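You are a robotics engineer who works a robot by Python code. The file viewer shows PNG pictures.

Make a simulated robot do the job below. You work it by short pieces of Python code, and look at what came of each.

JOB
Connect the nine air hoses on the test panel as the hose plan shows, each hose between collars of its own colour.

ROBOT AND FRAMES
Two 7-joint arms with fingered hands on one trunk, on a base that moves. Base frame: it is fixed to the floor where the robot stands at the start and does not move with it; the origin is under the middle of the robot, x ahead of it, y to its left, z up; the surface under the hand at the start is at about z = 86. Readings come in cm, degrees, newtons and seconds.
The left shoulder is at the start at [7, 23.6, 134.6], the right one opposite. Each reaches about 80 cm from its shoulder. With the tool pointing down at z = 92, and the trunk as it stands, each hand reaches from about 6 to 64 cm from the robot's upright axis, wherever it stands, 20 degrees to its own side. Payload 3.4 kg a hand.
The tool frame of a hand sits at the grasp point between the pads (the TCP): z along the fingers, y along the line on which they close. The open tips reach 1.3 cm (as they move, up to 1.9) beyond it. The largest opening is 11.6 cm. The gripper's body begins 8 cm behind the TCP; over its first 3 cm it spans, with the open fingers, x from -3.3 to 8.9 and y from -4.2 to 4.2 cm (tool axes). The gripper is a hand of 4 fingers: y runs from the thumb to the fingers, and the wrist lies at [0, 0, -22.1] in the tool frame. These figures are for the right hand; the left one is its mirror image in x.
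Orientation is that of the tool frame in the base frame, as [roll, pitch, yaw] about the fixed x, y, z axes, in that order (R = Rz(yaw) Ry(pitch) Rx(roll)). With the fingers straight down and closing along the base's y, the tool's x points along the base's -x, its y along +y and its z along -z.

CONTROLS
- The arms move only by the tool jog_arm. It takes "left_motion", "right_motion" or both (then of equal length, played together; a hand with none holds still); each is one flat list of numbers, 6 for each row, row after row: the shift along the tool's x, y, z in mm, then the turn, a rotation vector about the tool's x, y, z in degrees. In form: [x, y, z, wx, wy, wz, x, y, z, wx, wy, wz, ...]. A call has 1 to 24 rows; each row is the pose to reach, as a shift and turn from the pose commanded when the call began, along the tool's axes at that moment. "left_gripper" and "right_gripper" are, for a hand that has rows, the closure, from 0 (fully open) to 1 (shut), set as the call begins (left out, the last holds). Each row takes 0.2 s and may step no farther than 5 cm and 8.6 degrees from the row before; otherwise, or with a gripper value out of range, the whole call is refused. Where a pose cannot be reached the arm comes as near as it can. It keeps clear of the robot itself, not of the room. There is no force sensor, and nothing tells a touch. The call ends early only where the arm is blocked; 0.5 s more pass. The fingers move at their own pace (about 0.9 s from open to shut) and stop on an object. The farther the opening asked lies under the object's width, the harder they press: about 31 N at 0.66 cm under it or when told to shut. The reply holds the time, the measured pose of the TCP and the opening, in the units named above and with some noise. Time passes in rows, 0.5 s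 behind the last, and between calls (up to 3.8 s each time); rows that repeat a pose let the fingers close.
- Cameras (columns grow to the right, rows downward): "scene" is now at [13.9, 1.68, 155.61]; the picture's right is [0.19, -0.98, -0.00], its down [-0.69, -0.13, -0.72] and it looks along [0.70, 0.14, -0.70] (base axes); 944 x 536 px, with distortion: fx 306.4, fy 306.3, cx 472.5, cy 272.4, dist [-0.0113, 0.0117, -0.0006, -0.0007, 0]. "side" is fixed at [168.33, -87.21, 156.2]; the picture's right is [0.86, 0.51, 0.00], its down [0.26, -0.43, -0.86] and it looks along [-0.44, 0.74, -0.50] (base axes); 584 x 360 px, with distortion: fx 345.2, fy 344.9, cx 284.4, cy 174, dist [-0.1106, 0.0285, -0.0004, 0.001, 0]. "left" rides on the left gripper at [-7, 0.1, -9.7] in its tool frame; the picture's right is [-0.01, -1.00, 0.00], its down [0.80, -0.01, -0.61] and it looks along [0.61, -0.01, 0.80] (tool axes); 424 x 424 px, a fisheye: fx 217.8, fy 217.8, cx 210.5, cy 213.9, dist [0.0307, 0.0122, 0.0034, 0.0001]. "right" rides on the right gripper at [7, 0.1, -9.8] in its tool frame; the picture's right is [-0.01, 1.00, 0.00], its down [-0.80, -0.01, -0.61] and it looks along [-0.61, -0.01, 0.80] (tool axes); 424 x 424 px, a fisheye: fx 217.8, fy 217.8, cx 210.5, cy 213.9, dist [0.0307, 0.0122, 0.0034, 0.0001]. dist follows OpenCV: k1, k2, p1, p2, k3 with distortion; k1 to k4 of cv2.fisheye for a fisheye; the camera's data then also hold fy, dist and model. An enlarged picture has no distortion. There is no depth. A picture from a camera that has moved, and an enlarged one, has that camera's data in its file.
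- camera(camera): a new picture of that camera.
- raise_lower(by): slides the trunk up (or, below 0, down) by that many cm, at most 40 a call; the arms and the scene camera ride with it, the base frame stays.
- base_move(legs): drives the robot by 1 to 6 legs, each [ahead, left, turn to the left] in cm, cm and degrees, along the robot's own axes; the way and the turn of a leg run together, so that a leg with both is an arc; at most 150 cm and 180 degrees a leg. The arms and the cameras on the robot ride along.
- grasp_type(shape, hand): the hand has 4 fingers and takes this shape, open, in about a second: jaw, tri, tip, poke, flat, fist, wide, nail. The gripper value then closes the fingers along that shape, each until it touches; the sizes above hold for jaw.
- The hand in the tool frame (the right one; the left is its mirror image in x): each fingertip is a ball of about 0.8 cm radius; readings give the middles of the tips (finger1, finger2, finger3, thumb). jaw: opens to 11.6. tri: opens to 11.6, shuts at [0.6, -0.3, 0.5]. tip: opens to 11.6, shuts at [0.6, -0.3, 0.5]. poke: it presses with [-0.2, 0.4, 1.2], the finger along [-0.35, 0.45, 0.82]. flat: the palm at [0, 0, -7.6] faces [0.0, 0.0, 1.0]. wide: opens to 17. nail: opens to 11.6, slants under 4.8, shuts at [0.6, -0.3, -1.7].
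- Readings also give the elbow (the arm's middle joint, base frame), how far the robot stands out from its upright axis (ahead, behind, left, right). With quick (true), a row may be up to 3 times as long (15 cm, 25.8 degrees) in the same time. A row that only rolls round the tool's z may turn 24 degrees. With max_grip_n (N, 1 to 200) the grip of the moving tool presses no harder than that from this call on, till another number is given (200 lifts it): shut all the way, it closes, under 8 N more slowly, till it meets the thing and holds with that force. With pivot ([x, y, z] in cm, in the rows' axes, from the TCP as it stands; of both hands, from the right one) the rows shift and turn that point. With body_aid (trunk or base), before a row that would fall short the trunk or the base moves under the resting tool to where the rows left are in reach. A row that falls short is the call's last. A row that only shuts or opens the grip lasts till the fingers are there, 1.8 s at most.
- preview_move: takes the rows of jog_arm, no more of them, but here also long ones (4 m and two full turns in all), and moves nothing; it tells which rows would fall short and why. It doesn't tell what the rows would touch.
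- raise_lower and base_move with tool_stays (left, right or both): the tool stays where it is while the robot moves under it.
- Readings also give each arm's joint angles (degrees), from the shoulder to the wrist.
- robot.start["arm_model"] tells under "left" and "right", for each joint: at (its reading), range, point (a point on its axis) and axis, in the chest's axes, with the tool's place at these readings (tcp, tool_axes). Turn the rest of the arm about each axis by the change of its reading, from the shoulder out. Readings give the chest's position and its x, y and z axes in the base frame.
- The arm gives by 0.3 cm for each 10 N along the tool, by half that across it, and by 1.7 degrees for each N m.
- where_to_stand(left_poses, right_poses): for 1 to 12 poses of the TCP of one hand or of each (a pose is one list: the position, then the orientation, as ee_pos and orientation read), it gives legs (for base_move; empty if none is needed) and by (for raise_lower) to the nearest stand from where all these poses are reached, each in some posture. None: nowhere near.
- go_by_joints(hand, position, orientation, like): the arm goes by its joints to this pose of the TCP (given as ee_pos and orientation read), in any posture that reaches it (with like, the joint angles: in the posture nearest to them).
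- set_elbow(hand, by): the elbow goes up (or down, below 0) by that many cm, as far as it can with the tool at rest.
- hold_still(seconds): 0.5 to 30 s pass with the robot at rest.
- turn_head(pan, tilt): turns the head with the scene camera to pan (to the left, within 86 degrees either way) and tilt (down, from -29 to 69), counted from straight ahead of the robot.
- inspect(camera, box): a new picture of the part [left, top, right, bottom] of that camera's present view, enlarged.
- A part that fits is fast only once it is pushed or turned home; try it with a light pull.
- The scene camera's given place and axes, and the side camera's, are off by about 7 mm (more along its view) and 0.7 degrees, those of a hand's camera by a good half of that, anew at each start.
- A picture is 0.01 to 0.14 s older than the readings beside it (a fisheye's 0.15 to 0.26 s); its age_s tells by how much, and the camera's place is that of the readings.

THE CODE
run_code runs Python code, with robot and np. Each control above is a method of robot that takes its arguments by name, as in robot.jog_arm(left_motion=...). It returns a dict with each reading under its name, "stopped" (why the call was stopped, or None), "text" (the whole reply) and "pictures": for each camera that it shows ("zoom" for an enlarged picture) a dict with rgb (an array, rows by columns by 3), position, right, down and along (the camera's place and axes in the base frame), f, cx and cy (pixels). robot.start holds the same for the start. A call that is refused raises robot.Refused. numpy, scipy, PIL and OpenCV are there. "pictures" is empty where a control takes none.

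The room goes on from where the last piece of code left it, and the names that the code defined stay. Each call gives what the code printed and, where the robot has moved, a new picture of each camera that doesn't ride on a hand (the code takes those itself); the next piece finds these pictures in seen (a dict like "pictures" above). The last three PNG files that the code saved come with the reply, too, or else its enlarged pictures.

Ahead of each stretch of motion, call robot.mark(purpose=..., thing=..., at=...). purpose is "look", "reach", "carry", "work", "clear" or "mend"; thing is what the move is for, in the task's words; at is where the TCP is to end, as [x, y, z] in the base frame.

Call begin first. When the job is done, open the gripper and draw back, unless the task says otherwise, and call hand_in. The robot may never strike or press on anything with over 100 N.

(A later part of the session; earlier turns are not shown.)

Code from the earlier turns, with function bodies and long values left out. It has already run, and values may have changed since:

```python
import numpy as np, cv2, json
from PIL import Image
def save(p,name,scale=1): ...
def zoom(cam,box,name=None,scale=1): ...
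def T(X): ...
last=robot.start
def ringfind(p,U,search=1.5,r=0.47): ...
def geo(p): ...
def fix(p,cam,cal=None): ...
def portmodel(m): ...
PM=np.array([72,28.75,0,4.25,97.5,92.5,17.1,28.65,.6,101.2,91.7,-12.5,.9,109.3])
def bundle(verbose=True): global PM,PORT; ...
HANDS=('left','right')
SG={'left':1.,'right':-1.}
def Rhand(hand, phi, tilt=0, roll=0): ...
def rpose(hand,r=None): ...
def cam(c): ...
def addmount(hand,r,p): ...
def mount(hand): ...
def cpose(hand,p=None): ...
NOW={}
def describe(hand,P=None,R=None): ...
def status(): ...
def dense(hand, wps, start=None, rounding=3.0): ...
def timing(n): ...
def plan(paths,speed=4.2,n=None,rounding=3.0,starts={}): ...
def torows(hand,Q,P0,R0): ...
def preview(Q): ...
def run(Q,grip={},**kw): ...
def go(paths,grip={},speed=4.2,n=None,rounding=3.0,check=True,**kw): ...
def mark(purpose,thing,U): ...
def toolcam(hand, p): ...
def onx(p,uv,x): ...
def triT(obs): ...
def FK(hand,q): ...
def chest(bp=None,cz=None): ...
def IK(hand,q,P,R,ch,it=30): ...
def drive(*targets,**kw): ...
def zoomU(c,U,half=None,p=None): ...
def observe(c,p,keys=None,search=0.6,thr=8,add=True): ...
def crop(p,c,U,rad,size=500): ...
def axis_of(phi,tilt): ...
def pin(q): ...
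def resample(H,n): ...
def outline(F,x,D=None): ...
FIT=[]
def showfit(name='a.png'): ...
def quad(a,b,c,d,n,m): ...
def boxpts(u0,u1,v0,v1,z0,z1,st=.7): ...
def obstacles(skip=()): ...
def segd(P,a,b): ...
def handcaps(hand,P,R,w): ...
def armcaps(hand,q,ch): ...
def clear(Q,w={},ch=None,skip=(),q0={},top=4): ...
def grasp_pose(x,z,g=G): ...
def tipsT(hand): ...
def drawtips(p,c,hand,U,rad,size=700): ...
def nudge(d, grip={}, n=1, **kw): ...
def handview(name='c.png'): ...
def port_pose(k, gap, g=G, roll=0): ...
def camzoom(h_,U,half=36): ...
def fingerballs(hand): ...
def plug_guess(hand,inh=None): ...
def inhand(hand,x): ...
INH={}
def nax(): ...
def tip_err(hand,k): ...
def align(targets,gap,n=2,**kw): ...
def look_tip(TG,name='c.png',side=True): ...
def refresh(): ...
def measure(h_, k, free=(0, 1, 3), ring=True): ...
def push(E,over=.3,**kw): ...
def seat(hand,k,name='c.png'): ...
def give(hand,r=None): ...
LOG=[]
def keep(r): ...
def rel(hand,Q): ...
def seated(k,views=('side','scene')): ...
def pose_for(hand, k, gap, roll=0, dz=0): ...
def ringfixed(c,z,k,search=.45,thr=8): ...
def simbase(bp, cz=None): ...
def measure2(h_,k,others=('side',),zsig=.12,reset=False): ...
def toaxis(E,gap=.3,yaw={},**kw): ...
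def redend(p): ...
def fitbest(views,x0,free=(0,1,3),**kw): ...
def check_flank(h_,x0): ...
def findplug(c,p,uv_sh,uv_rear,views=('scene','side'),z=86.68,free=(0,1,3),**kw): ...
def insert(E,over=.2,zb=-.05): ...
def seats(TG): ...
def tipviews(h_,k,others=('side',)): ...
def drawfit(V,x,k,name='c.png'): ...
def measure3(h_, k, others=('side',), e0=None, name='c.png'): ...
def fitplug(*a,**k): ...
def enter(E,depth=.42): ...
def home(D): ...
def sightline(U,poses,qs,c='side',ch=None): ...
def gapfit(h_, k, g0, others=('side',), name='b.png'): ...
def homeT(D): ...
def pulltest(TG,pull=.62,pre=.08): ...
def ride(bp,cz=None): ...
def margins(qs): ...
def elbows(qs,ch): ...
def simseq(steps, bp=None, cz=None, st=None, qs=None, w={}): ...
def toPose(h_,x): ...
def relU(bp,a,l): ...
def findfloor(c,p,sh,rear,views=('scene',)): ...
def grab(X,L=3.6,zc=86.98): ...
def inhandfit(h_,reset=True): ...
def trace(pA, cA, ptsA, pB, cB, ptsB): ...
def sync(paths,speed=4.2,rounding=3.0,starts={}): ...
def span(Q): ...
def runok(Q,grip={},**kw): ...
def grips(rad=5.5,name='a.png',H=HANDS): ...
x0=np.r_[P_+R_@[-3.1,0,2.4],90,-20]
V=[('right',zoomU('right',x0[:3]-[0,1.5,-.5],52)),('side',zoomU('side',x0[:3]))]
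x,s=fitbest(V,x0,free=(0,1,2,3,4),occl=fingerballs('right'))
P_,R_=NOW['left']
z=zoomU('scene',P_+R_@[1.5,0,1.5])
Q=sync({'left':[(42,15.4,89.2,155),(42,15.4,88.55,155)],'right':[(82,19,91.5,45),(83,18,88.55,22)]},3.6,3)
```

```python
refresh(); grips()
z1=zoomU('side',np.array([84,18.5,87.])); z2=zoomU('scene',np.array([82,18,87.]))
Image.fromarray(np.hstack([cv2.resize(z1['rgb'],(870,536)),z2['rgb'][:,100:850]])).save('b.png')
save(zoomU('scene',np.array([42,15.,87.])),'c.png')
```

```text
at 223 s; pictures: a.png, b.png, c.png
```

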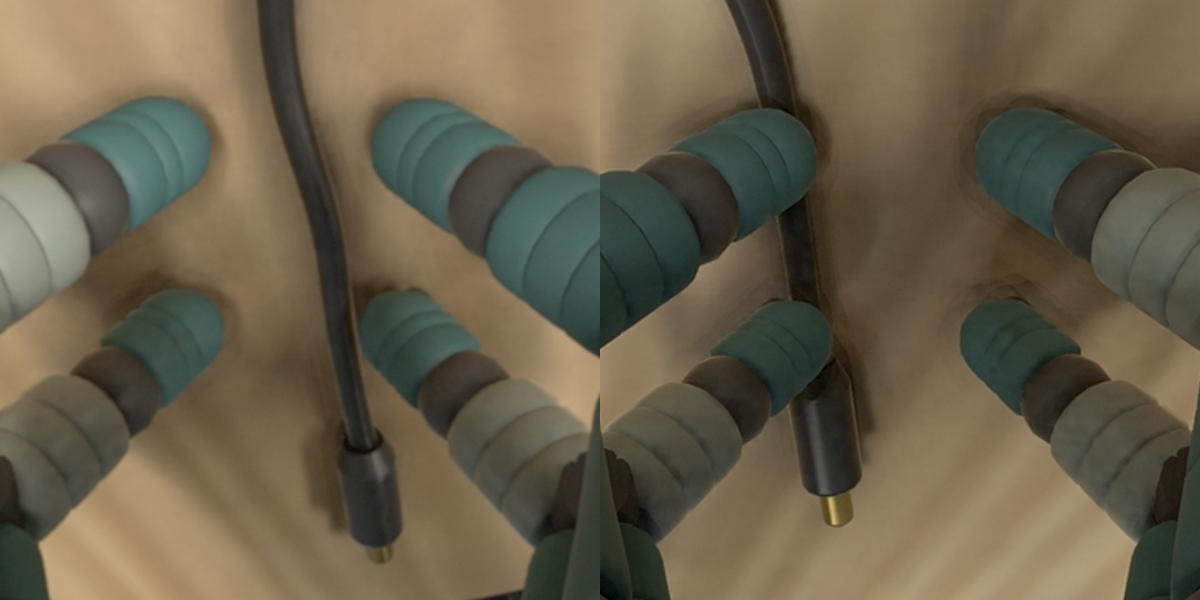

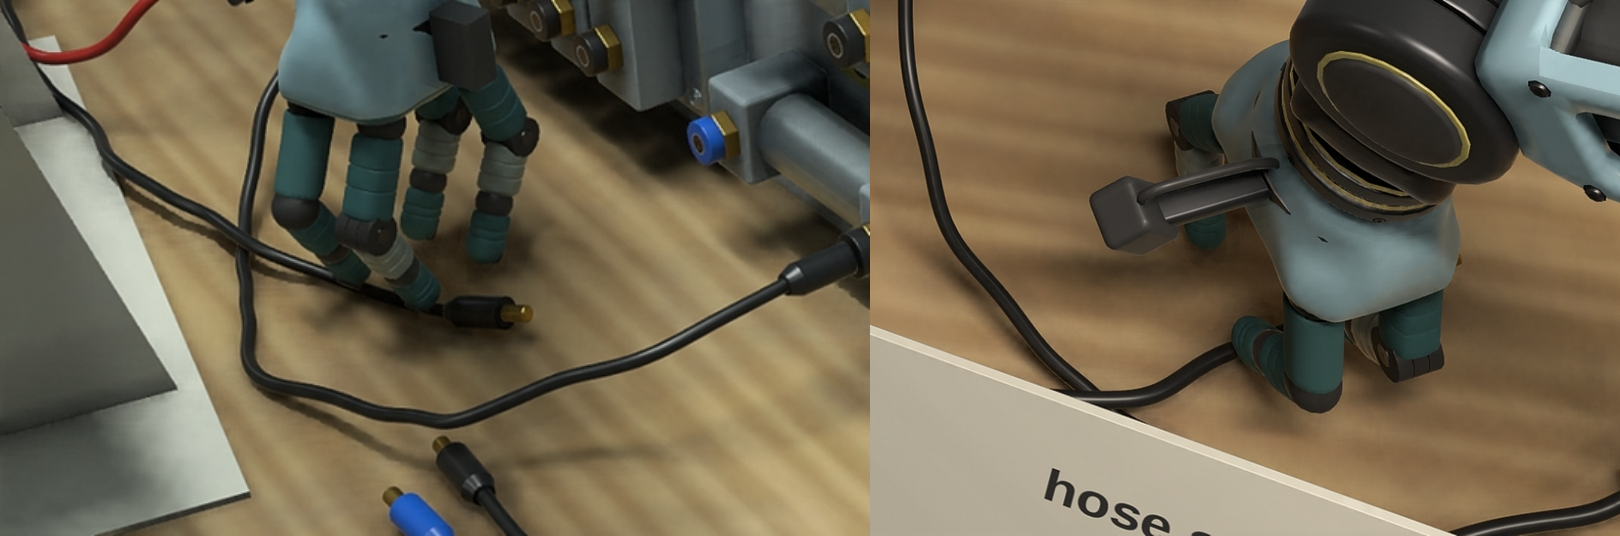

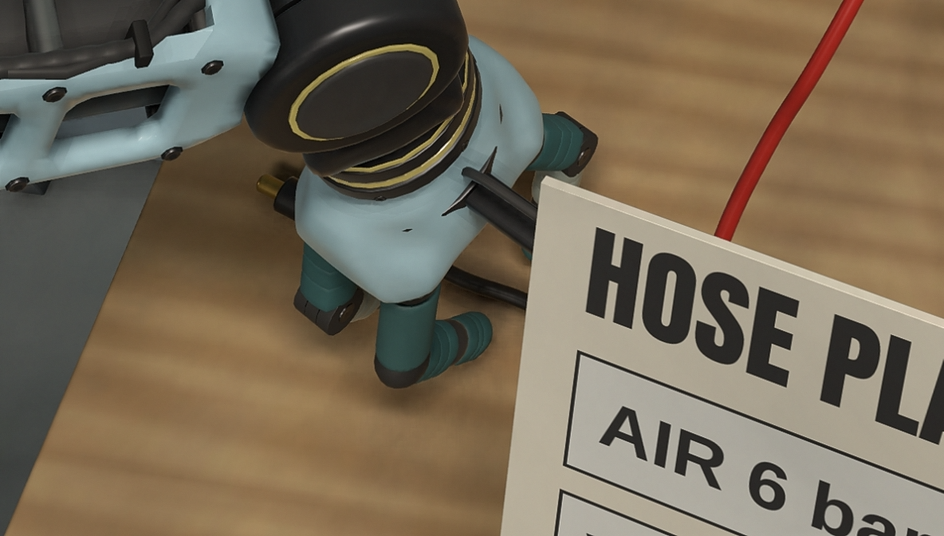

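```python
def gripview(h_,rad=5.5):
    P_,R_=NOW[h_+'c']; U=P_+R_@[SG[h_]*1.2,0,.75]
    return crop(zoomU(h_,U,rad*17),h_,U,rad,600)
FIT.clear()
xl=findplug('left',gripview('left'),(374,535),(362,440),views=('left',))
xr=findplug('right',gripview('right'),(234,483),(220,365),views=('right',))
xr2,s=fitbest([('right',zoomU('right',xr[:3],44)),('side',zoomU('side',xr[:3]))],xr,free=(0,1,2,3,4),occl=fingerballs('right')); print(xr2,s)
showfit('a.png')
print(grasp_pose(xl,87.5,1.7),grasp_pose(xr,87.5,1.7))
```

```text
[ 33.36  17.21  86.68 163.61   0.  ] 0.28
[89.65 19.06 86.68 23.75  0.  ] 0.32
[89.12 18.92 87.19 26.67 13.39] 0.39
[ 36.81  16.19  87.5  163.61] [86.35 17.61 87.5  23.75]
at 223 s; pictures: a.png
```

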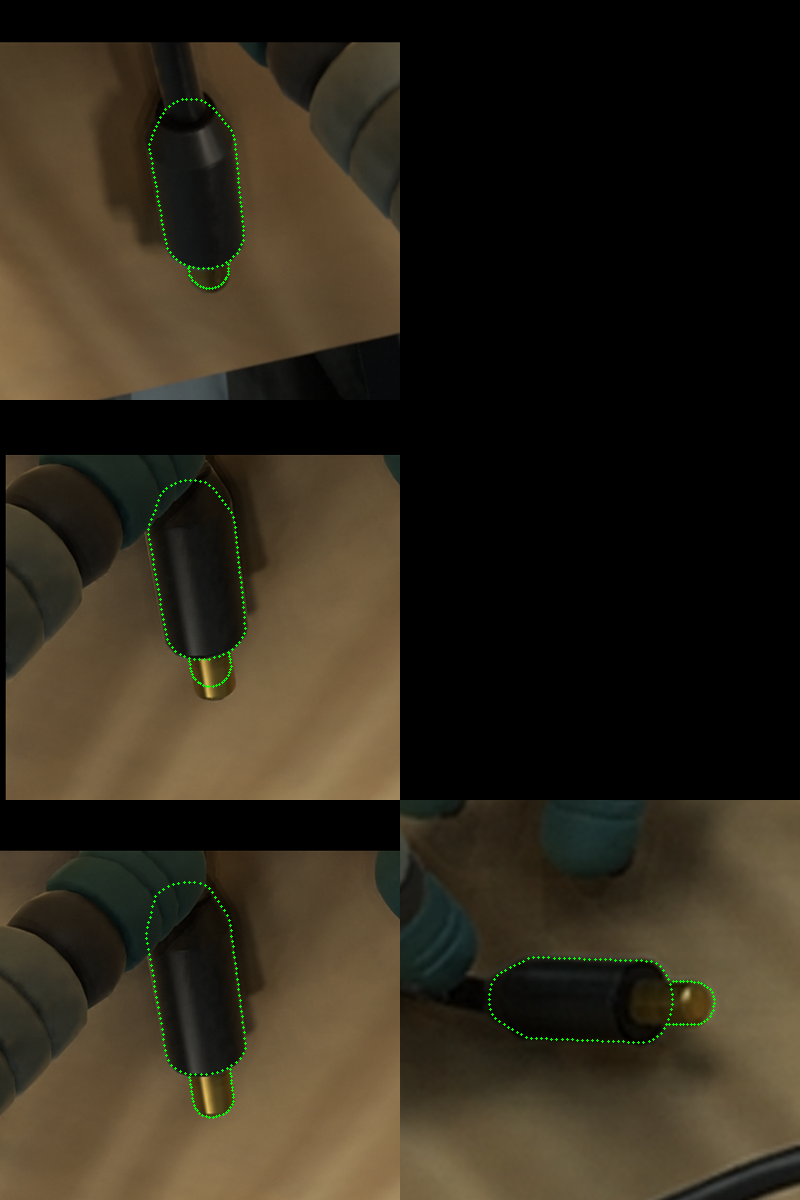

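```python
gl=grasp_pose(xl,87.5,1.7); gr=grasp_pose(np.r_[89.3,19.0,86.68,25],88.7,1.7)
Q=sync({'left':[(41,15.2,87.9,157),gl],'right':[(83.2,17.8,88.8,22),gr]},2.5,1)
clear(Q); r=runok(Q,grip={h_:.77 for h_ in HANDS})
```

```text
right/link/4k 3.6@0; right/tip/4k 3.8@0; right/link/valves 4.7@0; right/tip/valves 4.9@0; right/link/sign 5.5@1; right/tip/sign 5.7@1; both// 25.4@0 | n 4
{"left joints allow a turn about the tool's z of": [210.0, -150.0], "right joints allow a turn about the tool's z of": [150.0, -210.0]}
None
left [ 36.63  16.26  87.4  163.77  -0.18   0.3 ] w 2.53 elb [ 21.58  -2.52 128.68] q [35.0, 55.7, -80.4, 88.8, 56.8, -54.6, 28.5]
right [86.01 17.41 88.53 25.13 -0.08 -0.34] w 2.75 elb [103.75   2.44 130.45] q [62.7, 34.8, -113.0, 82.5, 67.5, -50.9, 31.8]
base [ 65.13 -22.52  86.3 ] chest z 142.77 t 224.1
[[-1.86, 2.09, 0.46], [1.91, 2.15, 0.48], [1.86, -2.11, 0.5], [-1.85, -2.14, 0.51]] [[1.95, 2.08, 0.4], [-1.9, 2.18, 0.46], [-1.89, -2.12, 0.52], [1.87, -2.1, 0.33]]
at 224 s; pictures: scene, side
```

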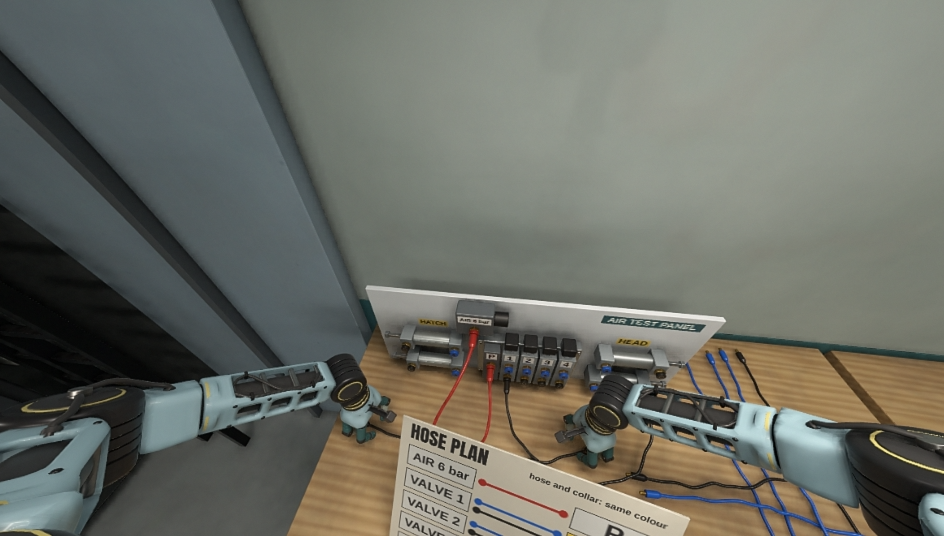

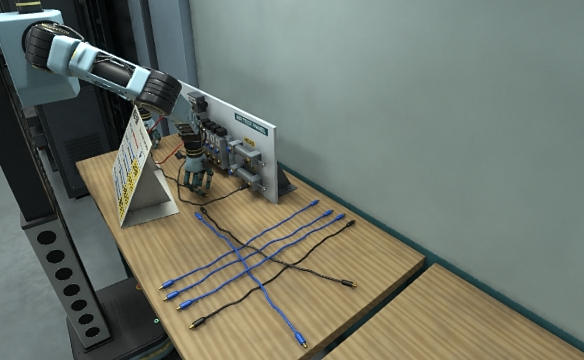

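```python
refresh(); grips(name='b.png'); FIT.clear()
xl=check_flank('left',xl); xr=check_flank('right',np.r_[89.3,19.0,86.68,25,0]); showfit('a.png')
```

```text
left plug [ 33.18  16.74  86.68 167.27   0.  ] 0.37 in hand [ 3.53 -0.58  0.76] yaw 3.5
right plug [89.45 19.   86.68 22.55  0.  ] 0.11 in hand [-3.78  0.04  1.87] yaw -2.6
at 224 s; pictures: b.png, a.png
```

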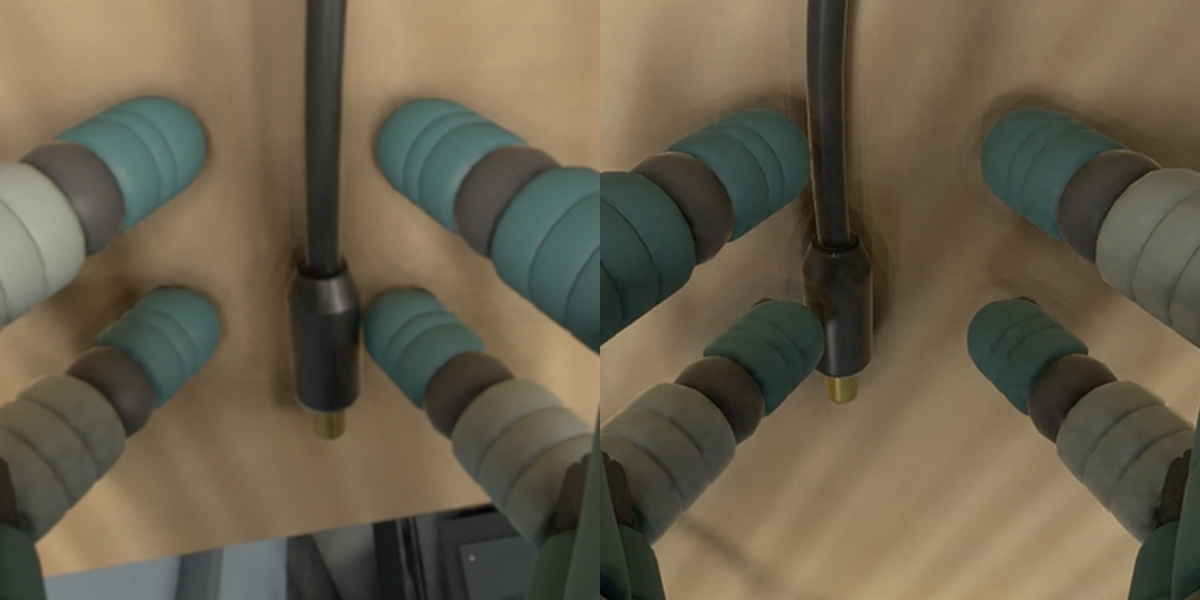

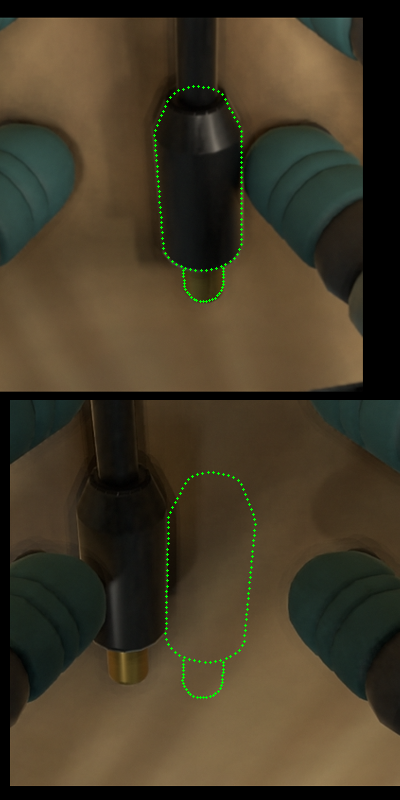

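```python
FIT.clear()
xr=findplug('right',gripview('right'),(242,366),(236,243),views=('right',),occl=fingerballs('right'))
xr2,s=fitbest([('right',zoomU('right',xr[:3]-axis_of(xr[3],0),48)),('side',zoomU('side',xr[:3]))],xr,free=(0,1,2,3,4),occl=fingerballs('right')); print(xr2,s)
xl2,s=fitbest([('left',zoomU('left',xl[:3]-axis_of(xl[3],0),48))],xl,free=(0,1,3,4),occl=fingerballs('left')); print(xl2,s)
showfit('a.png')
Q=sync({'left':[grasp_pose(xl,87.5,1.7)]*2,'right':[grasp_pose(xr,88.4,1.7),grasp_pose(xr,87.5,1.7)]},1.2,.4)
r=runok(Q)
```

```text
[89.79 17.67 86.68 23.61  0.  ] 0.29
[89.77 17.66 86.68 23.91 -1.69] 0.3
[ 33.19  16.75  86.68 167.12   2.43] 0.41
{"left joints allow a turn about the tool's z of": [220.0, -200.0], "right joints allow a turn about the tool's z of": [150.0, -210.0]}
None
left [ 36.89  15.94  87.36 167.27  -0.03  -0.09] w 2.54 elb [ 21.5   -2.42 128.81] q [35.8, 56.2, -81.9, 90.0, 56.1, -54.1, 33.7]
right [86.48 16.1  87.67 23.52  0.09  0.16] w 2.75 elb [104.12   2.28 130.81] q [62.4, 35.9, -115.0, 84.1, 65.3, -48.8, 35.7]
base [ 65.13 -22.52  86.3 ] chest z 142.74 t 225.5
[[-1.86, 2.09, 0.46], [1.91, 2.15, 0.48], [1.86, -2.11, 0.5], [-1.85, -2.14, 0.51]] [[1.95, 2.08, 0.4], [-1.9, 2.18, 0.46], [-1.89, -2.12, 0.52], [1.87, -2.1, 0.33]]
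at 226 s; pictures: scene, side, a.png
```

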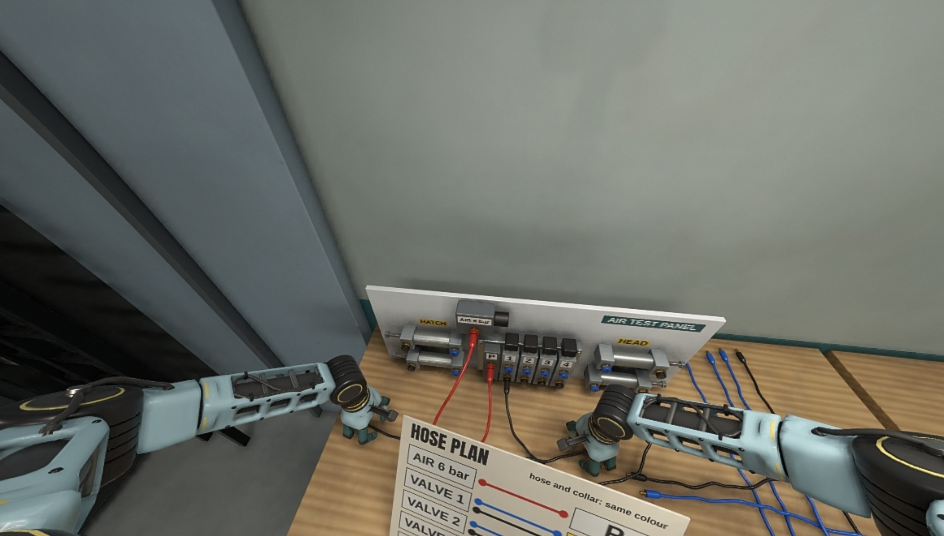

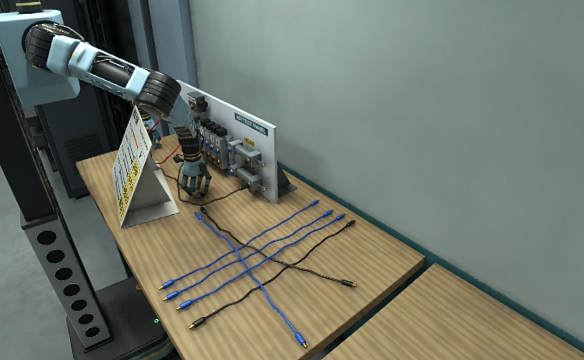

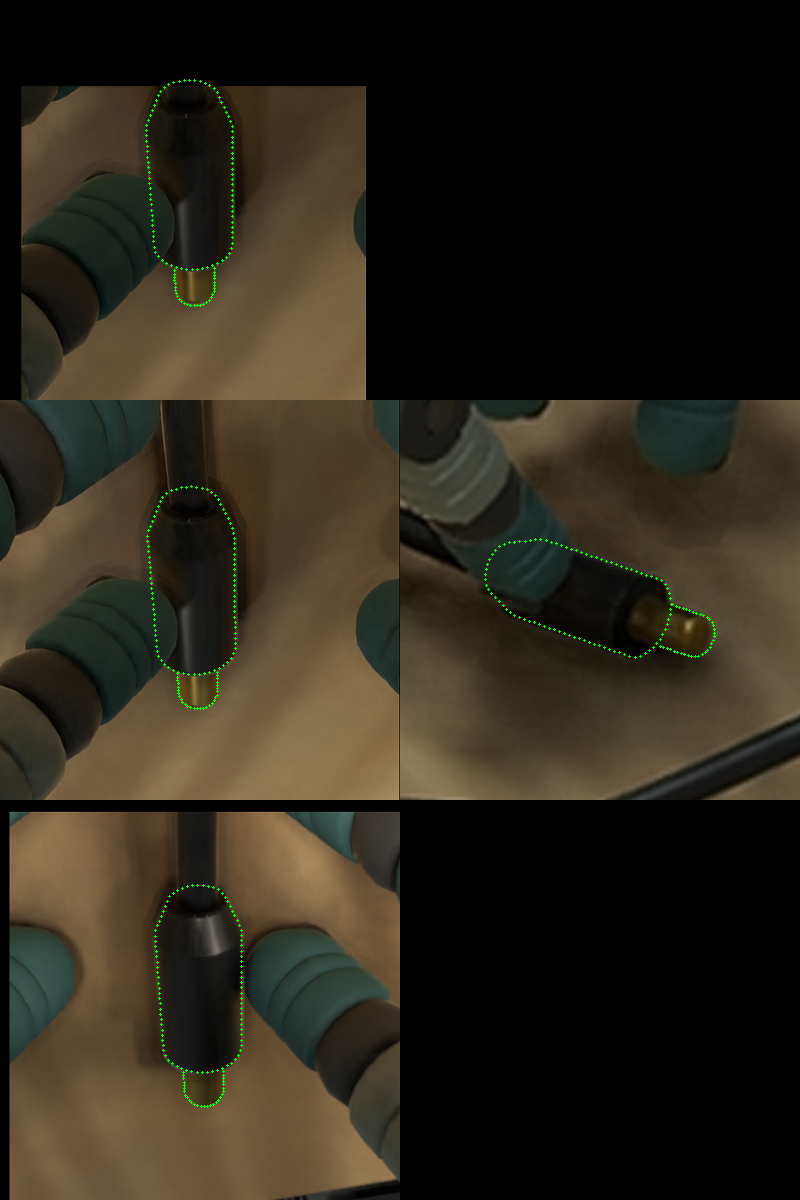

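```python
refresh(); FIT.clear()
xl=check_flank('left',xl); xr=check_flank('right',xr)
def stand_on(X,L=3.6,zc=87.2):
    d={}
    for h_,x in X.items():
        P,R=NOW[h_+'c']; a=axis_of(x[3],0); tgt=x[:3]-L*a-R[:,1]*.04; dy=np.clip((x[3]-describe(h_)[3]+180)%360-180,-8,8)
        d[h_]=[np.r_[(tgt-P)[:2],min(0,zc+.3-NOW[h_][0][2]),0,0,dy],np.r_[(tgt-P)[:2],zc-NOW[h_][0][2],0,0,dy]]
    nudge(d)
    for h_ in X: print(h_,describe(h_),last[h_+'_fingertips'])
def shut(H,press=.12,F=15):
    nudge({h_:[[0,0,-press]]*3 for h_ in H},grip={h_:1 for h_ in H},max_grip_n=F)
    for h_ in H:
        print(h_,describe(h_),last[h_+'_fingertips'],last[h_+'_width']); INH[h_]=(np.array([SG[h_]*3.65,.05,.7]),np.array([SG[h_],0,0]))
stand_on({'left':xl,'right':xr})
shut(HANDS)
showfit('a.png')
```

```text
left plug [ 33.44  16.39  86.68 168.42   0.  ] 0.39 in hand [ 3.41 -0.4   0.65] yaw 1.1
right plug [89.86 17.23 86.68 18.52  0.  ] 0.37 in hand [-3.48 -0.35  0.92] yaw -5.0
left [ 36.92  15.53  87.49 168.27   0.03  -0.03] [[-1.86, 2.09, 0.46], [1.91, 2.15, 0.48], [1.86, -2.11, 0.5], [-1.85, -2.14, 0.51]]
right [86.54 16.14 87.34 18.41  0.32  0.07] [[1.95, 2.08, 0.4], [-1.9, 2.18, 0.46], [-1.86, -2.17, 0.54], [1.87, -2.1, 0.33]]
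left [ 36.92  15.49  87.59 168.3   -0.04   0.  ] [[-1.92, 1.07, 0.6], [1.86, 1.47, 0.49], [1.9, -1.33, 0.53], [-1.89, -0.83, 0.63]] 0.11
right [86.48 16.11 87.42 18.44  0.13  0.03] [[1.87, 1.12, 0.5], [-1.86, 0.98, 0.54], [-1.94, -1.75, 0.48], [1.96, -1.1, 0.49]] 0.51
at 229 s; pictures: scene, side, a.png
```

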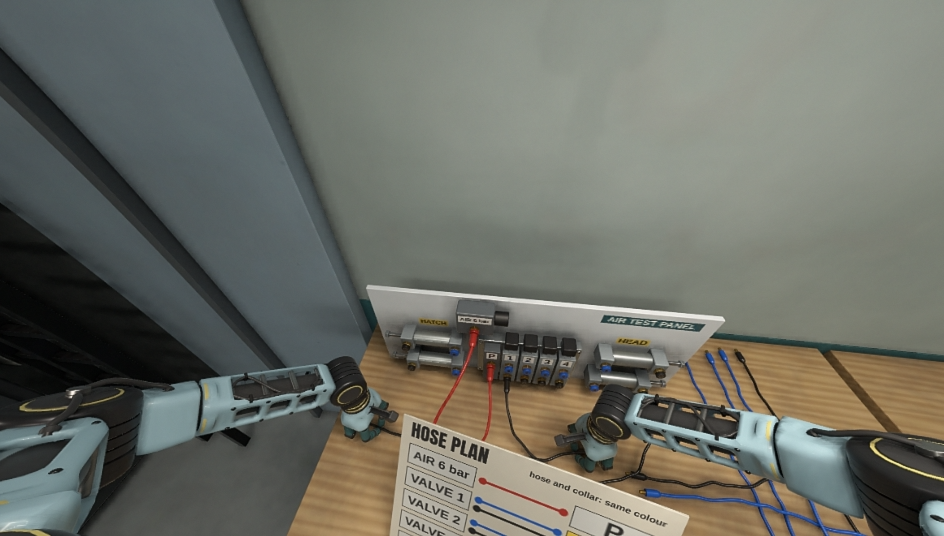

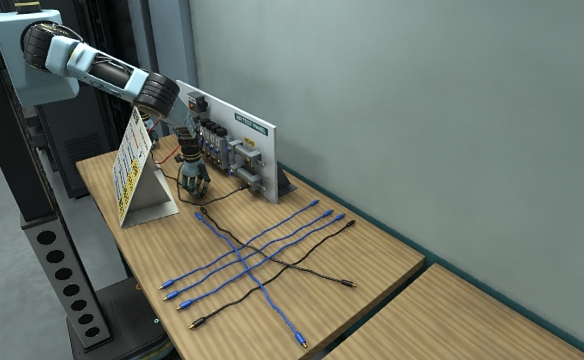

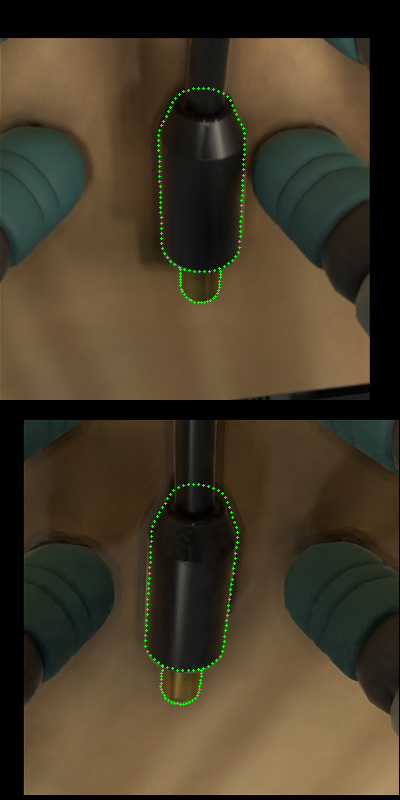

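```python
refresh(); grips(4.2); status(); print(last['chest position'])
z1=zoomU('side',np.array([88,16.5,87.])); save(z1,'b.png',1.6)
```

```text
left [ 36.93  15.49  87.58 168.29  -0.07   0.  ] w 0.11 elb [ 21.4   -2.58 128.62] q [35.4, 56.3, -81.7, 90.4, 55.8, -54.2, 35.0]
right [86.47 16.08 87.48 18.48 -0.03  0.05] w 0.51 elb [103.88   1.89 130.06] q [61.3, 35.4, -113.9, 82.8, 65.3, -49.3, 40.0]
base [ 65.13 -22.52  86.3 ] chest z 142.83 t 228.6
[53.22, -43.59, 142.83]
at 230 s; pictures: a.png, b.png
```

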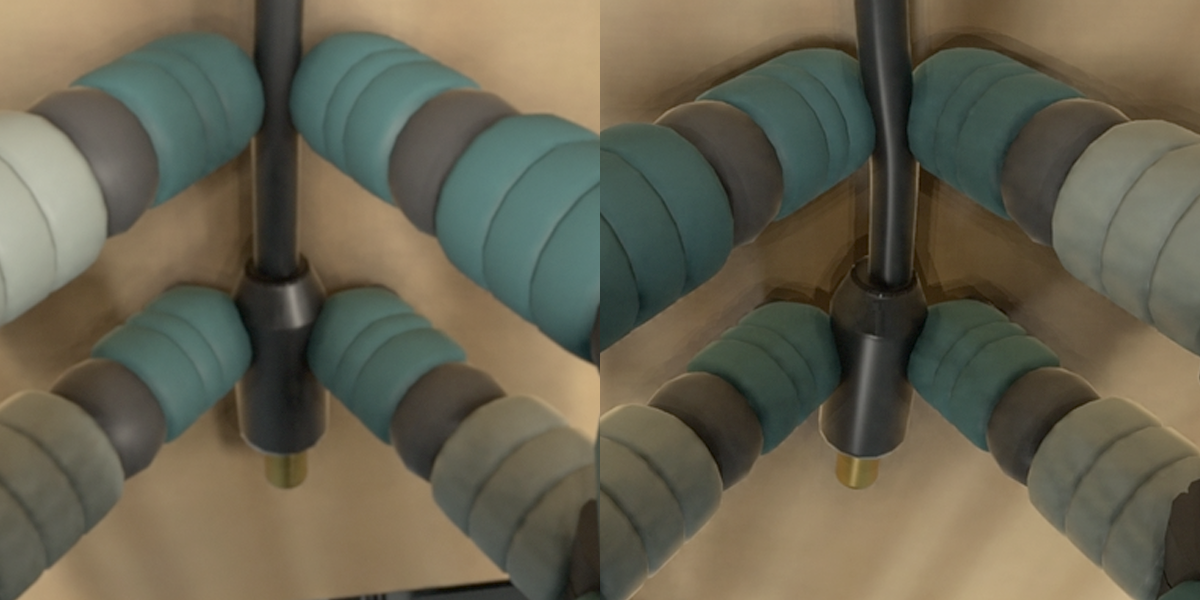

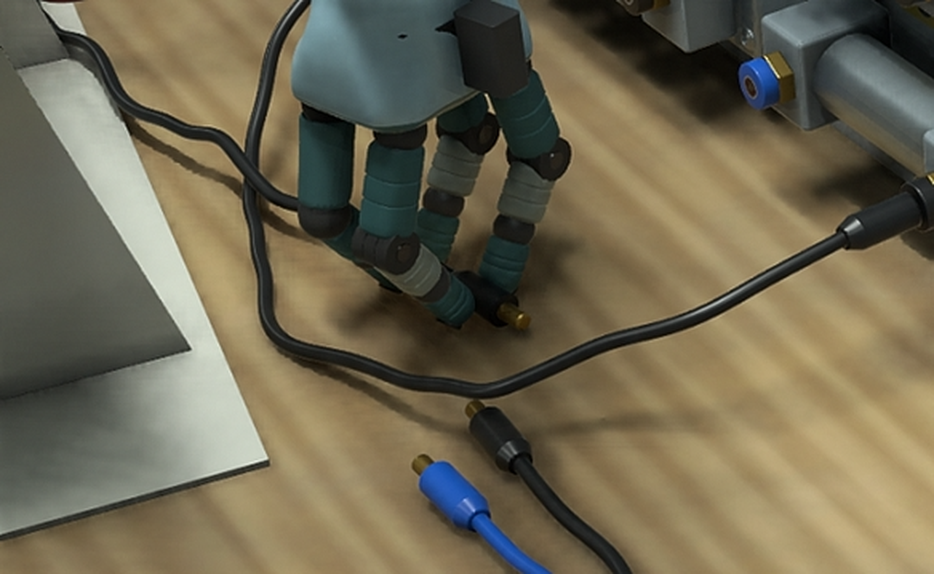

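```python
TG={'left':'BOLTk','right':'4k'}
gl=pose_for('left','BOLTk',1.0); gr=pose_for('right','4k',1.0); print(gl,gr)
Q=sync({'left':[(37.2,15.7,89.5,166),(41.5,19,92.3,125),gl],'right':[(86.2,16.3,89.5,20),(82.5,19,93,58),gr]},4.0,3)
qs=clear(Q); span(Q); print([sightline(PORT[k],{h_:Q[h_][-1] for h_ in Q},qs) for k in TG.values()])
mark('carry','black hose to BOLT and valve 4, black collars',gl)
r=runok(Q)
```

```text
[43.81 22.34 92.68 90.2   0.    0.  ] [80.89 21.86 93.49 90.2  -0.    0.  ]
right/link/3b 2.8@12; left/palm/HATCHk 2.9@12; right/tip/4k 3.1@12; left/tip/BOLTk 3.1@12; right/link/sign 5.1@0; right/tip/sign 5.4@0; both// 26.2@12 | n 13
span [49.1 48.  46.6 45.2 43.8 42.5 41.2 40.3 39.5 38.7 37.9 37.4 37.1]
[{'left': (4.2, 'link'), 'right': (2.3, 'cam')}, {'left': (38.5, 'link'), 'right': (1.6, 'link')}]
{"left joints allow a turn about the tool's z of": [140.0, -260.0], "right joints allow a turn about the tool's z of": [210.0, -140.0]}
None
left [43.9  22.38 92.36 90.4   0.06  0.03] w 0.06 elb [ 25.39   3.3  129.81] q [51.5, 45.8, -89.0, 86.2, 62.7, -62.5, -39.1]
right [80.91 21.95 93.23 90.18  0.13  0.14] w 0.37 elb [100.25   6.04 133.63] q [72.0, 25.8, -116.1, 79.1, 77.6, -54.1, -32.5]
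base [ 65.13 -22.52  86.3 ] chest z 142.83 t 232.7
[[-1.87, 1.06, 0.56], [1.85, 1.24, 0.41], [1.94, -1.05, 0.39], [-1.89, -0.83, 0.63]] [[1.82, 0.82, 0.46], [-1.96, 0.83, 0.48], [-1.89, -1.52, 0.45], [1.85, -0.86, 0.51]]
at 233 s; pictures: scene, side
```

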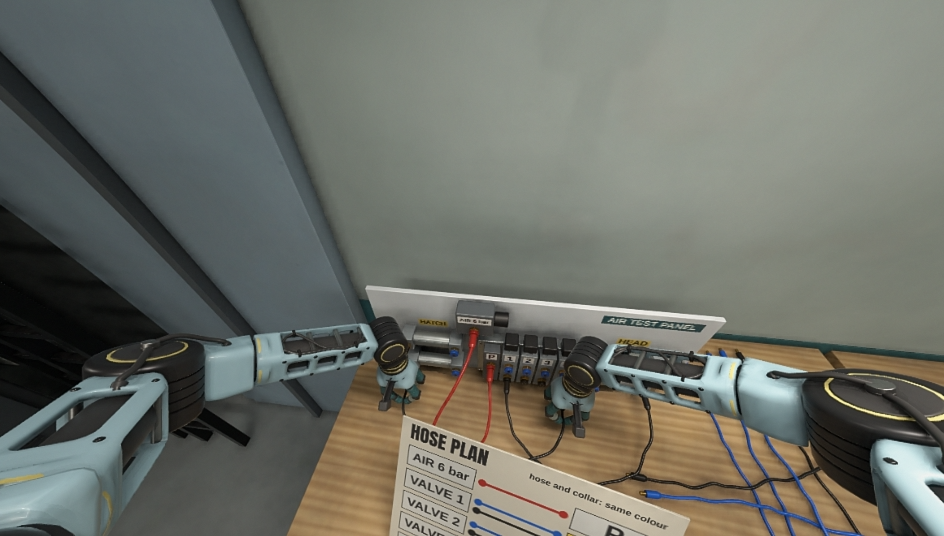

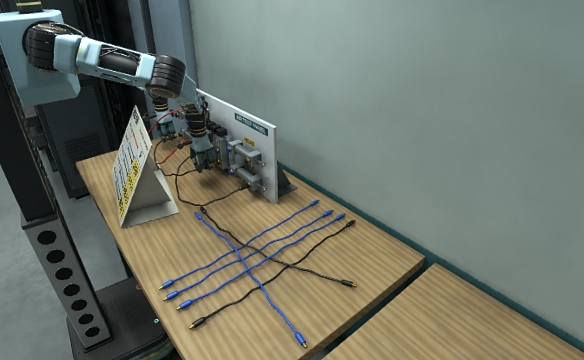

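```python
refresh(); FIT.clear(); E={h_:measure2(h_,k,reset=True) for h_,k in TG.items()}; showfit('a.png'); grips(4.2,'b.png')
```

```text
left BOLTk err [ 0.11 -0.86 -0.42] (hand cam only [ 0.11 -0.98 -0.39] ) yaw 1.6 tilt 2.1 fit 0.33 ringoff [ 0.07 -0.02 -0.03] inhand [3.75 0.24 0.88]
right 4k err [ 0.31 -0.89 -0.27] (hand cam only [ 0.33 -0.82 -0.44] ) yaw 1.5 tilt 0.2 fit 0.11 ringoff [-0.01  0.05  0.06] inhand [-3.7  -0.2   0.63]
at 233 s; pictures: a.png, b.png
```

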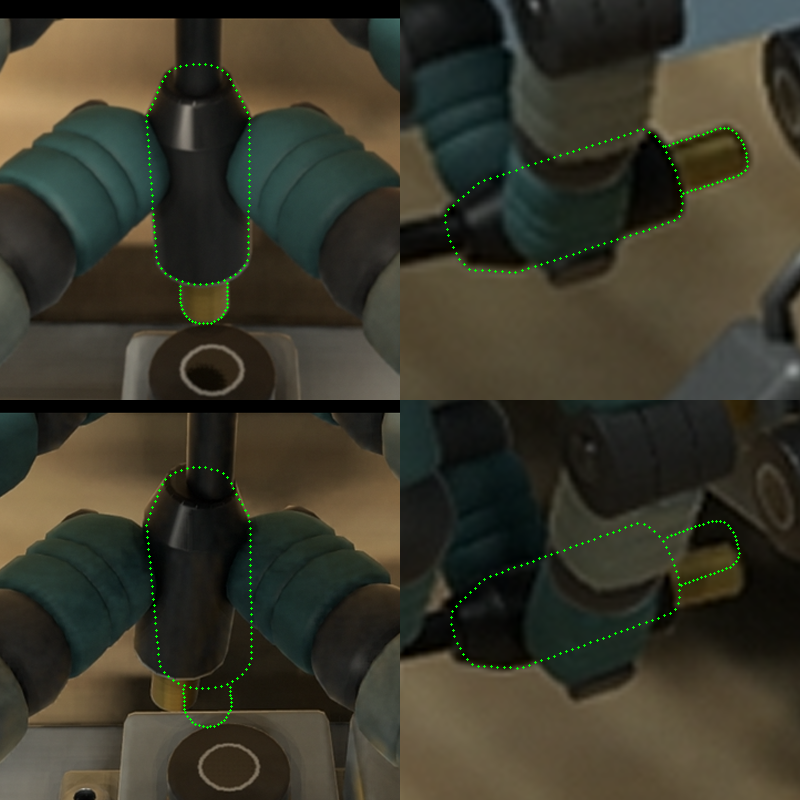

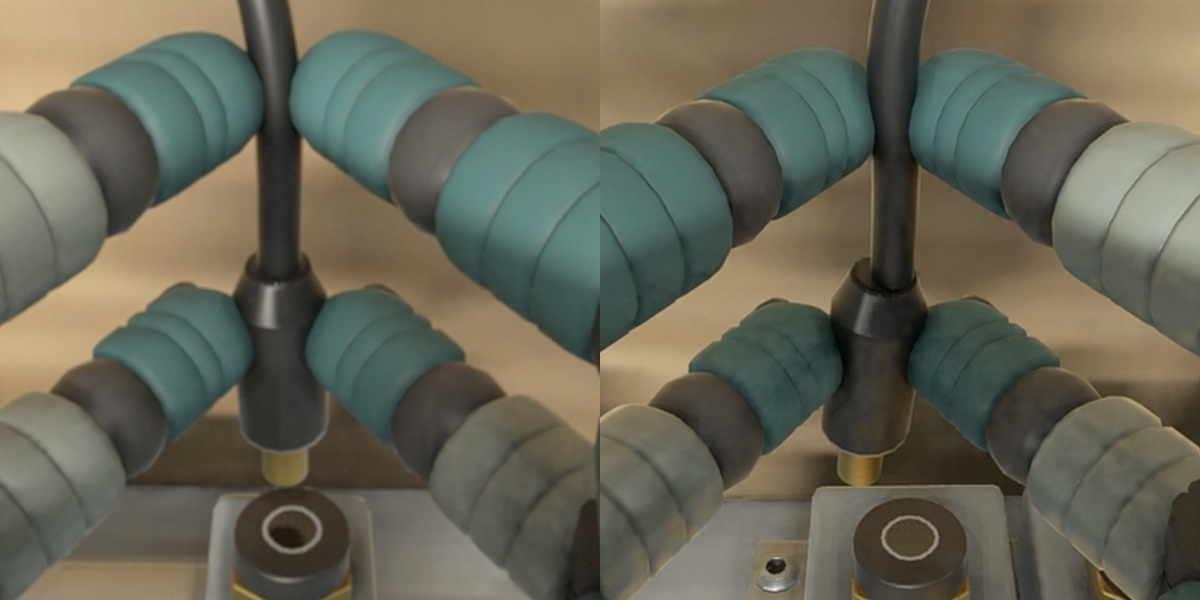

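```python
def measure4(h_,k,others=('side',),dus=(-.4,0,.4),dyaws=(-6,0,6),name=None):
    # wide search: hand cam + other cams
    P,R=NOW[h_+'c']; s,a=INH[h_]; a=R@a; x0=np.r_[P+R@s,np.degrees(np.arctan2(a[1],a[0])),np.degrees(np.arcsin(a[2]))]
    z=zoomU(h_,x0[:3]-.1*a,48); z,off=ringfixed(h_,z,k); off0=off; off=np.zeros(3) if off is None else off
    x0[:3]-=off; balls=[(X+(P-NOW[h_][0])-off,r*.9) for X,r in fingerballs(h_)]; best=None
    for du in dus:
        for dy in dyaws:
            x,sc=fitplug([(h_,z)],x0+[du,0,0,dy,0],free=(0,1,3),occl=balls,sigmas=(.08,.04,.02),rad=2.8); FIT.pop()
            if best is None or sc>best[1]: best=(x,sc)
    x=best[0]; e1=x[:3]+1.2*axis_of(x[3],x[4])-PORT[k]
    V=[(h_,z)]
    for c in others:
        zz=zoomU(c,x[:3]+a,40 if c in HANDS else None)
        if c!='side': zz,o2=ringfixed(c,zz,k,.35); print(c,'ring',o2)
        V.append((c,zz))
    best=None; d=T(z['position'])-x[:3]; d/=d[2]
    for dz in (-.3,-.1,.1,.3) if others else (0,):
        for dt in (-6,0,5):
            y,sc=fitplug(V,x+np.r_[d*dz,0,dt],free=(0,1,2,3,4) if others else (0,1,3,4),occl=balls,sigmas=(.04,.02),rad=2.8,prior=(x.copy(),np.array([1,1,.5,4,8.])))
            if best is None or sc>best[1]: best=(y,sc,FIT[-1])
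            FIT.pop()
    x,sc,im=best; FIT.append(im)
    INH[h_]=(R.T@(x[:3]-(P-off)),R.T@axis_of(x[3],x[4])); e=x[:3]+1.2*axis_of(x[3],x[4])-PORT[k]; YAW[h_]=(x[3]-90-PM[2],x[4])
    print(h_,k,'err',e,'(hand cam only',e1,') yaw %.1f tilt %.1f'%YAW[h_],'fit',sc,'ringoff',off0,'inhand',INH[h_][0]); return e
YAW={}; FIT.clear()
E={h_:measure4(h_,k) for h_,k in TG.items()}; showfit('a.png')
```

```text
left BOLTk err [ 0.11 -0.86 -0.42] (hand cam only [ 0.11 -0.88 -0.42] ) yaw 1.6 tilt 2.2 fit 0.33 ringoff [ 0.07 -0.02 -0.03] inhand [3.75 0.24 0.88]
right 4k err [ 0.87 -0.97 -0.55] (hand cam only [ 0.85 -1.11 -0.26] ) yaw -7.1 tilt -4.3 fit 0.21 ringoff [-0.    0.05  0.06] inhand [-3.63 -0.58  0.82]
at 233 s; pictures: a.png
```

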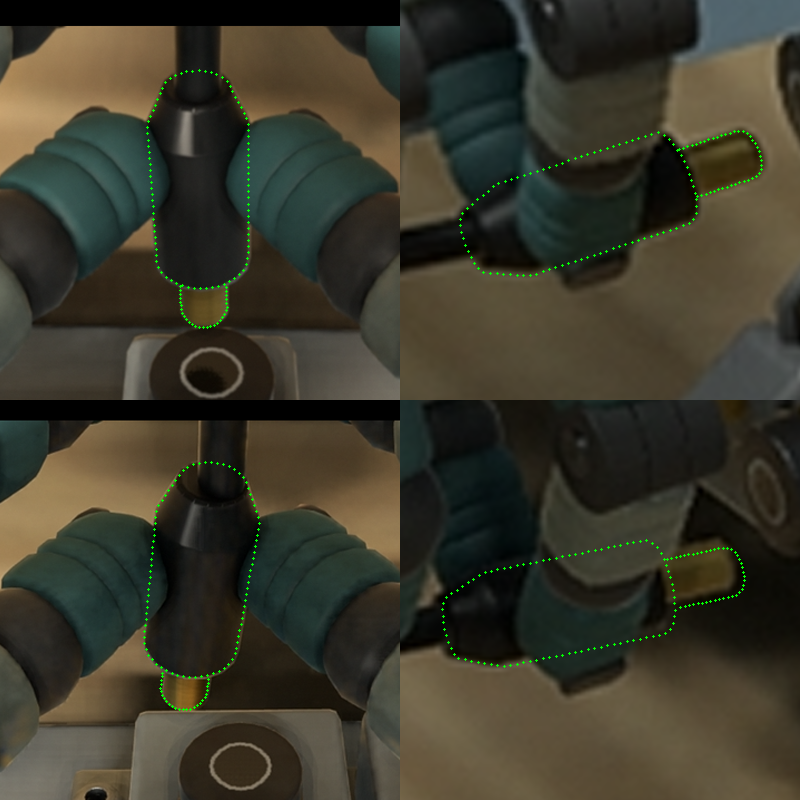

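```python
def onaxis(E,gap=.6,rot={},**kw):
    d={}
    for h_,e in E.items():
        v=-e-gap*nax(); y,t=rot.get(h_,(0,0)); rv=np.array([-t,0,-y]); arm=NOW[h_][1]@(INH[h_][0]+1.2*INH[h_][1])
        d[h_]=np.r_[v-np.cross(np.radians(rv),arm),rv]
    nudge(d,n=2,**kw)
mark('work','black hose: push both plugs into BOLT and valve 4',gl+[0,2.2,0,0,0,0])
onaxis(E,.62,{'right':(-6.5,-3)}); status()
```

```text
left [43.85 22.65 92.7  90.43  0.03 -0.03] w 0.06 elb [ 24.94   3.22 129.8 ] q [51.9, 46.2, -88.7, 86.6, 63.1, -63.0, -39.4]
right [80.63 22.05 93.47 96.7   2.9  -0.18] w 0.37 elb [100.43   5.85 134.16] q [72.8, 26.4, -117.2, 81.9, 73.5, -52.5, -34.6]
base [ 65.13 -22.52  86.3 ] chest z 142.83 t 233.6
at 234 s; pictures: scene, side
```

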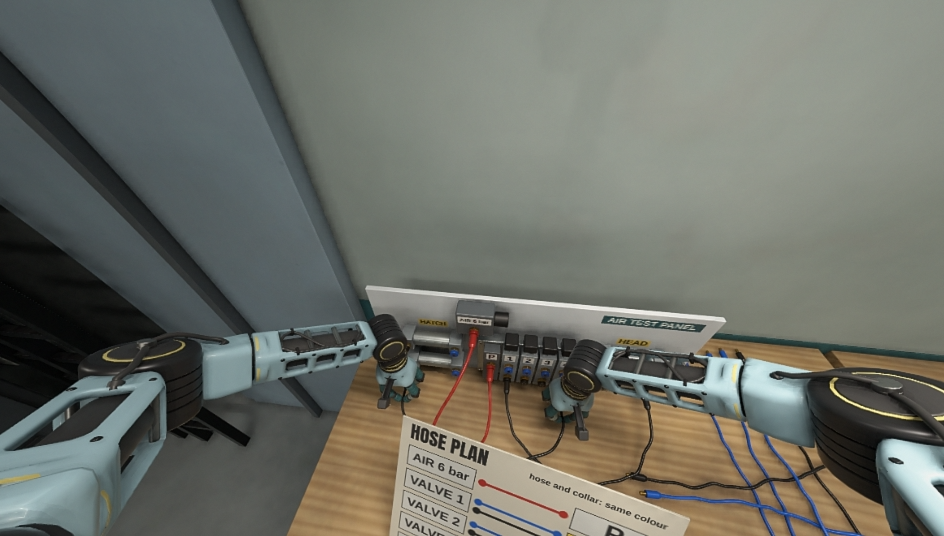

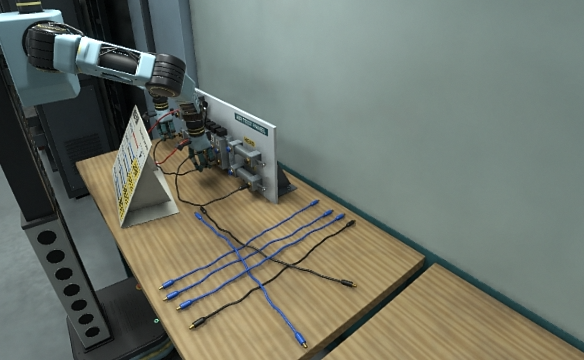

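```python
refresh(); FIT.clear(); E={h_:measure4(h_,k,dus=(-.15,0,.15),dyaws=(0,)) for h_,k in TG.items()}; showfit('a.png'); print(last['left_fingertips'],last['right_fingertips'])
```

```text
left BOLTk err [-0.08 -0.64  0.02] (hand cam only [-0.04 -0.49 -0.11] ) yaw 2.2 tilt 1.1 fit 0.32 ringoff [ 0.2  -0.02 -0.03] inhand [3.58 0.21 0.72]
right 4k err [-0.08 -0.75 -0.01] (hand cam only [-0.07 -0.73 -0.05] ) yaw -0.5 tilt -0.5 fit 0.19 ringoff [ 0.01  0.   -0.  ] inhand [-3.62 -0.57  0.8 ]
[[-1.87, 1.06, 0.56], [1.85, 1.24, 0.41], [1.94, -1.05, 0.39], [-1.89, -0.83, 0.63]] [[1.82, 0.82, 0.46], [-1.96, 0.83, 0.48], [-1.89, -1.52, 0.45], [1.85, -0.86, 0.51]]
at 234 s; pictures: a.png
```

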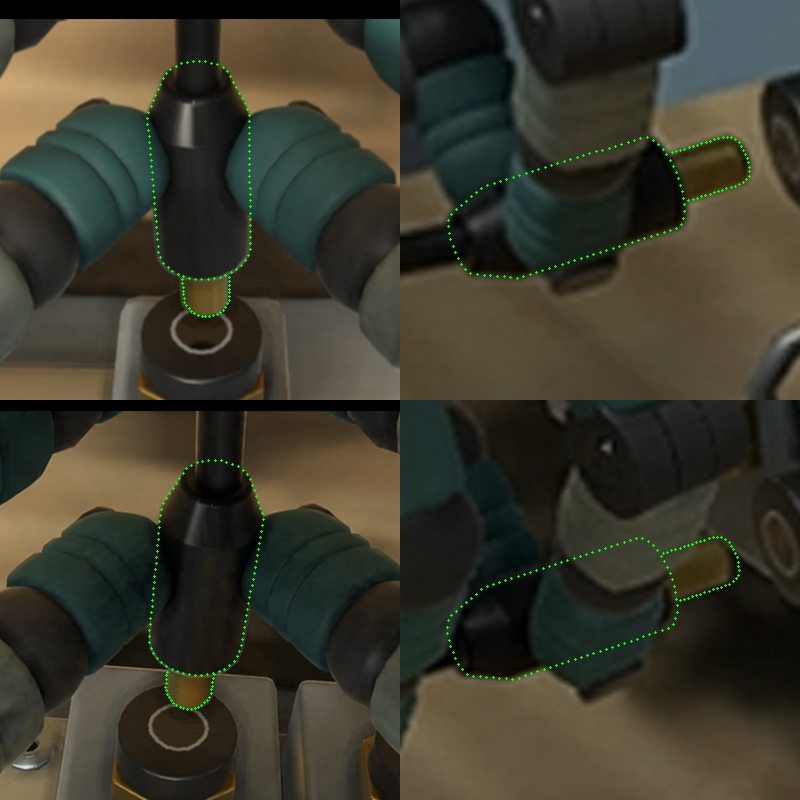

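```python
E['left']=np.array([-.06,-.58,-.03]); E['right']=np.array([-.07,-.74,-.02])
enter(E,depth=.55); print(T(last['chest position']))
```

```text
left moved [0.   0.94 0.22] asked [0.06 1.13 0.03] [[-1.87, 1.06, 0.56], [1.9, 1.24, 0.39], [1.94, -1.05, 0.39], [-1.89, -0.83, 0.63]]
right moved [-0.04  1.22 -0.07] asked [0.07 1.29 0.02] [[1.82, 0.82, 0.46], [-1.96, 0.83, 0.48], [-1.89, -1.52, 0.45], [1.85, -0.86, 0.51]]
[ 64.94 -22.54 142.84]
at 235 s; pictures: scene, side
```

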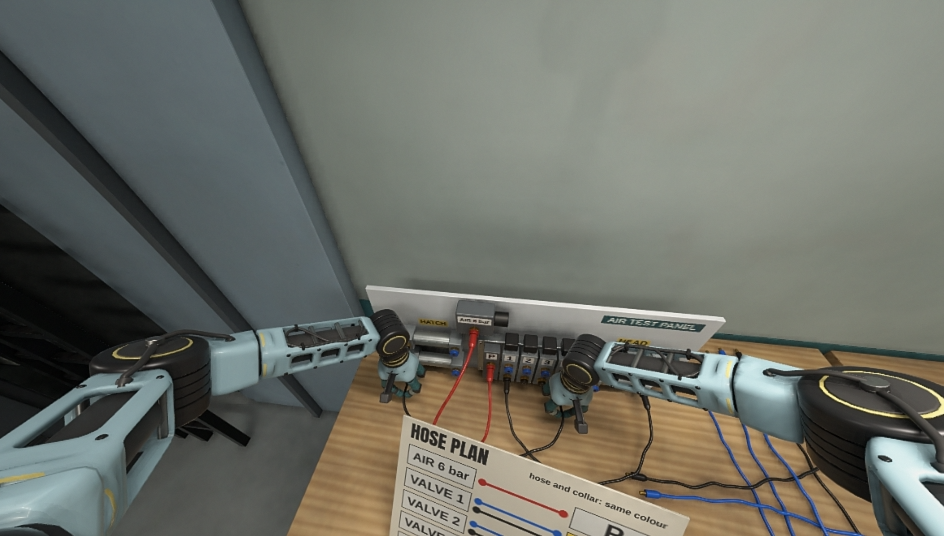

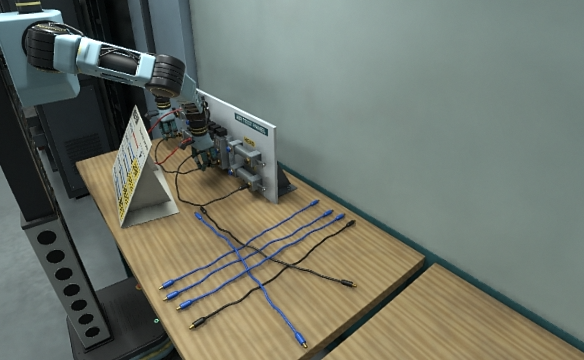

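```python
refresh(); seats(TG)
```

```text
at 235 s; pictures: c.png
```

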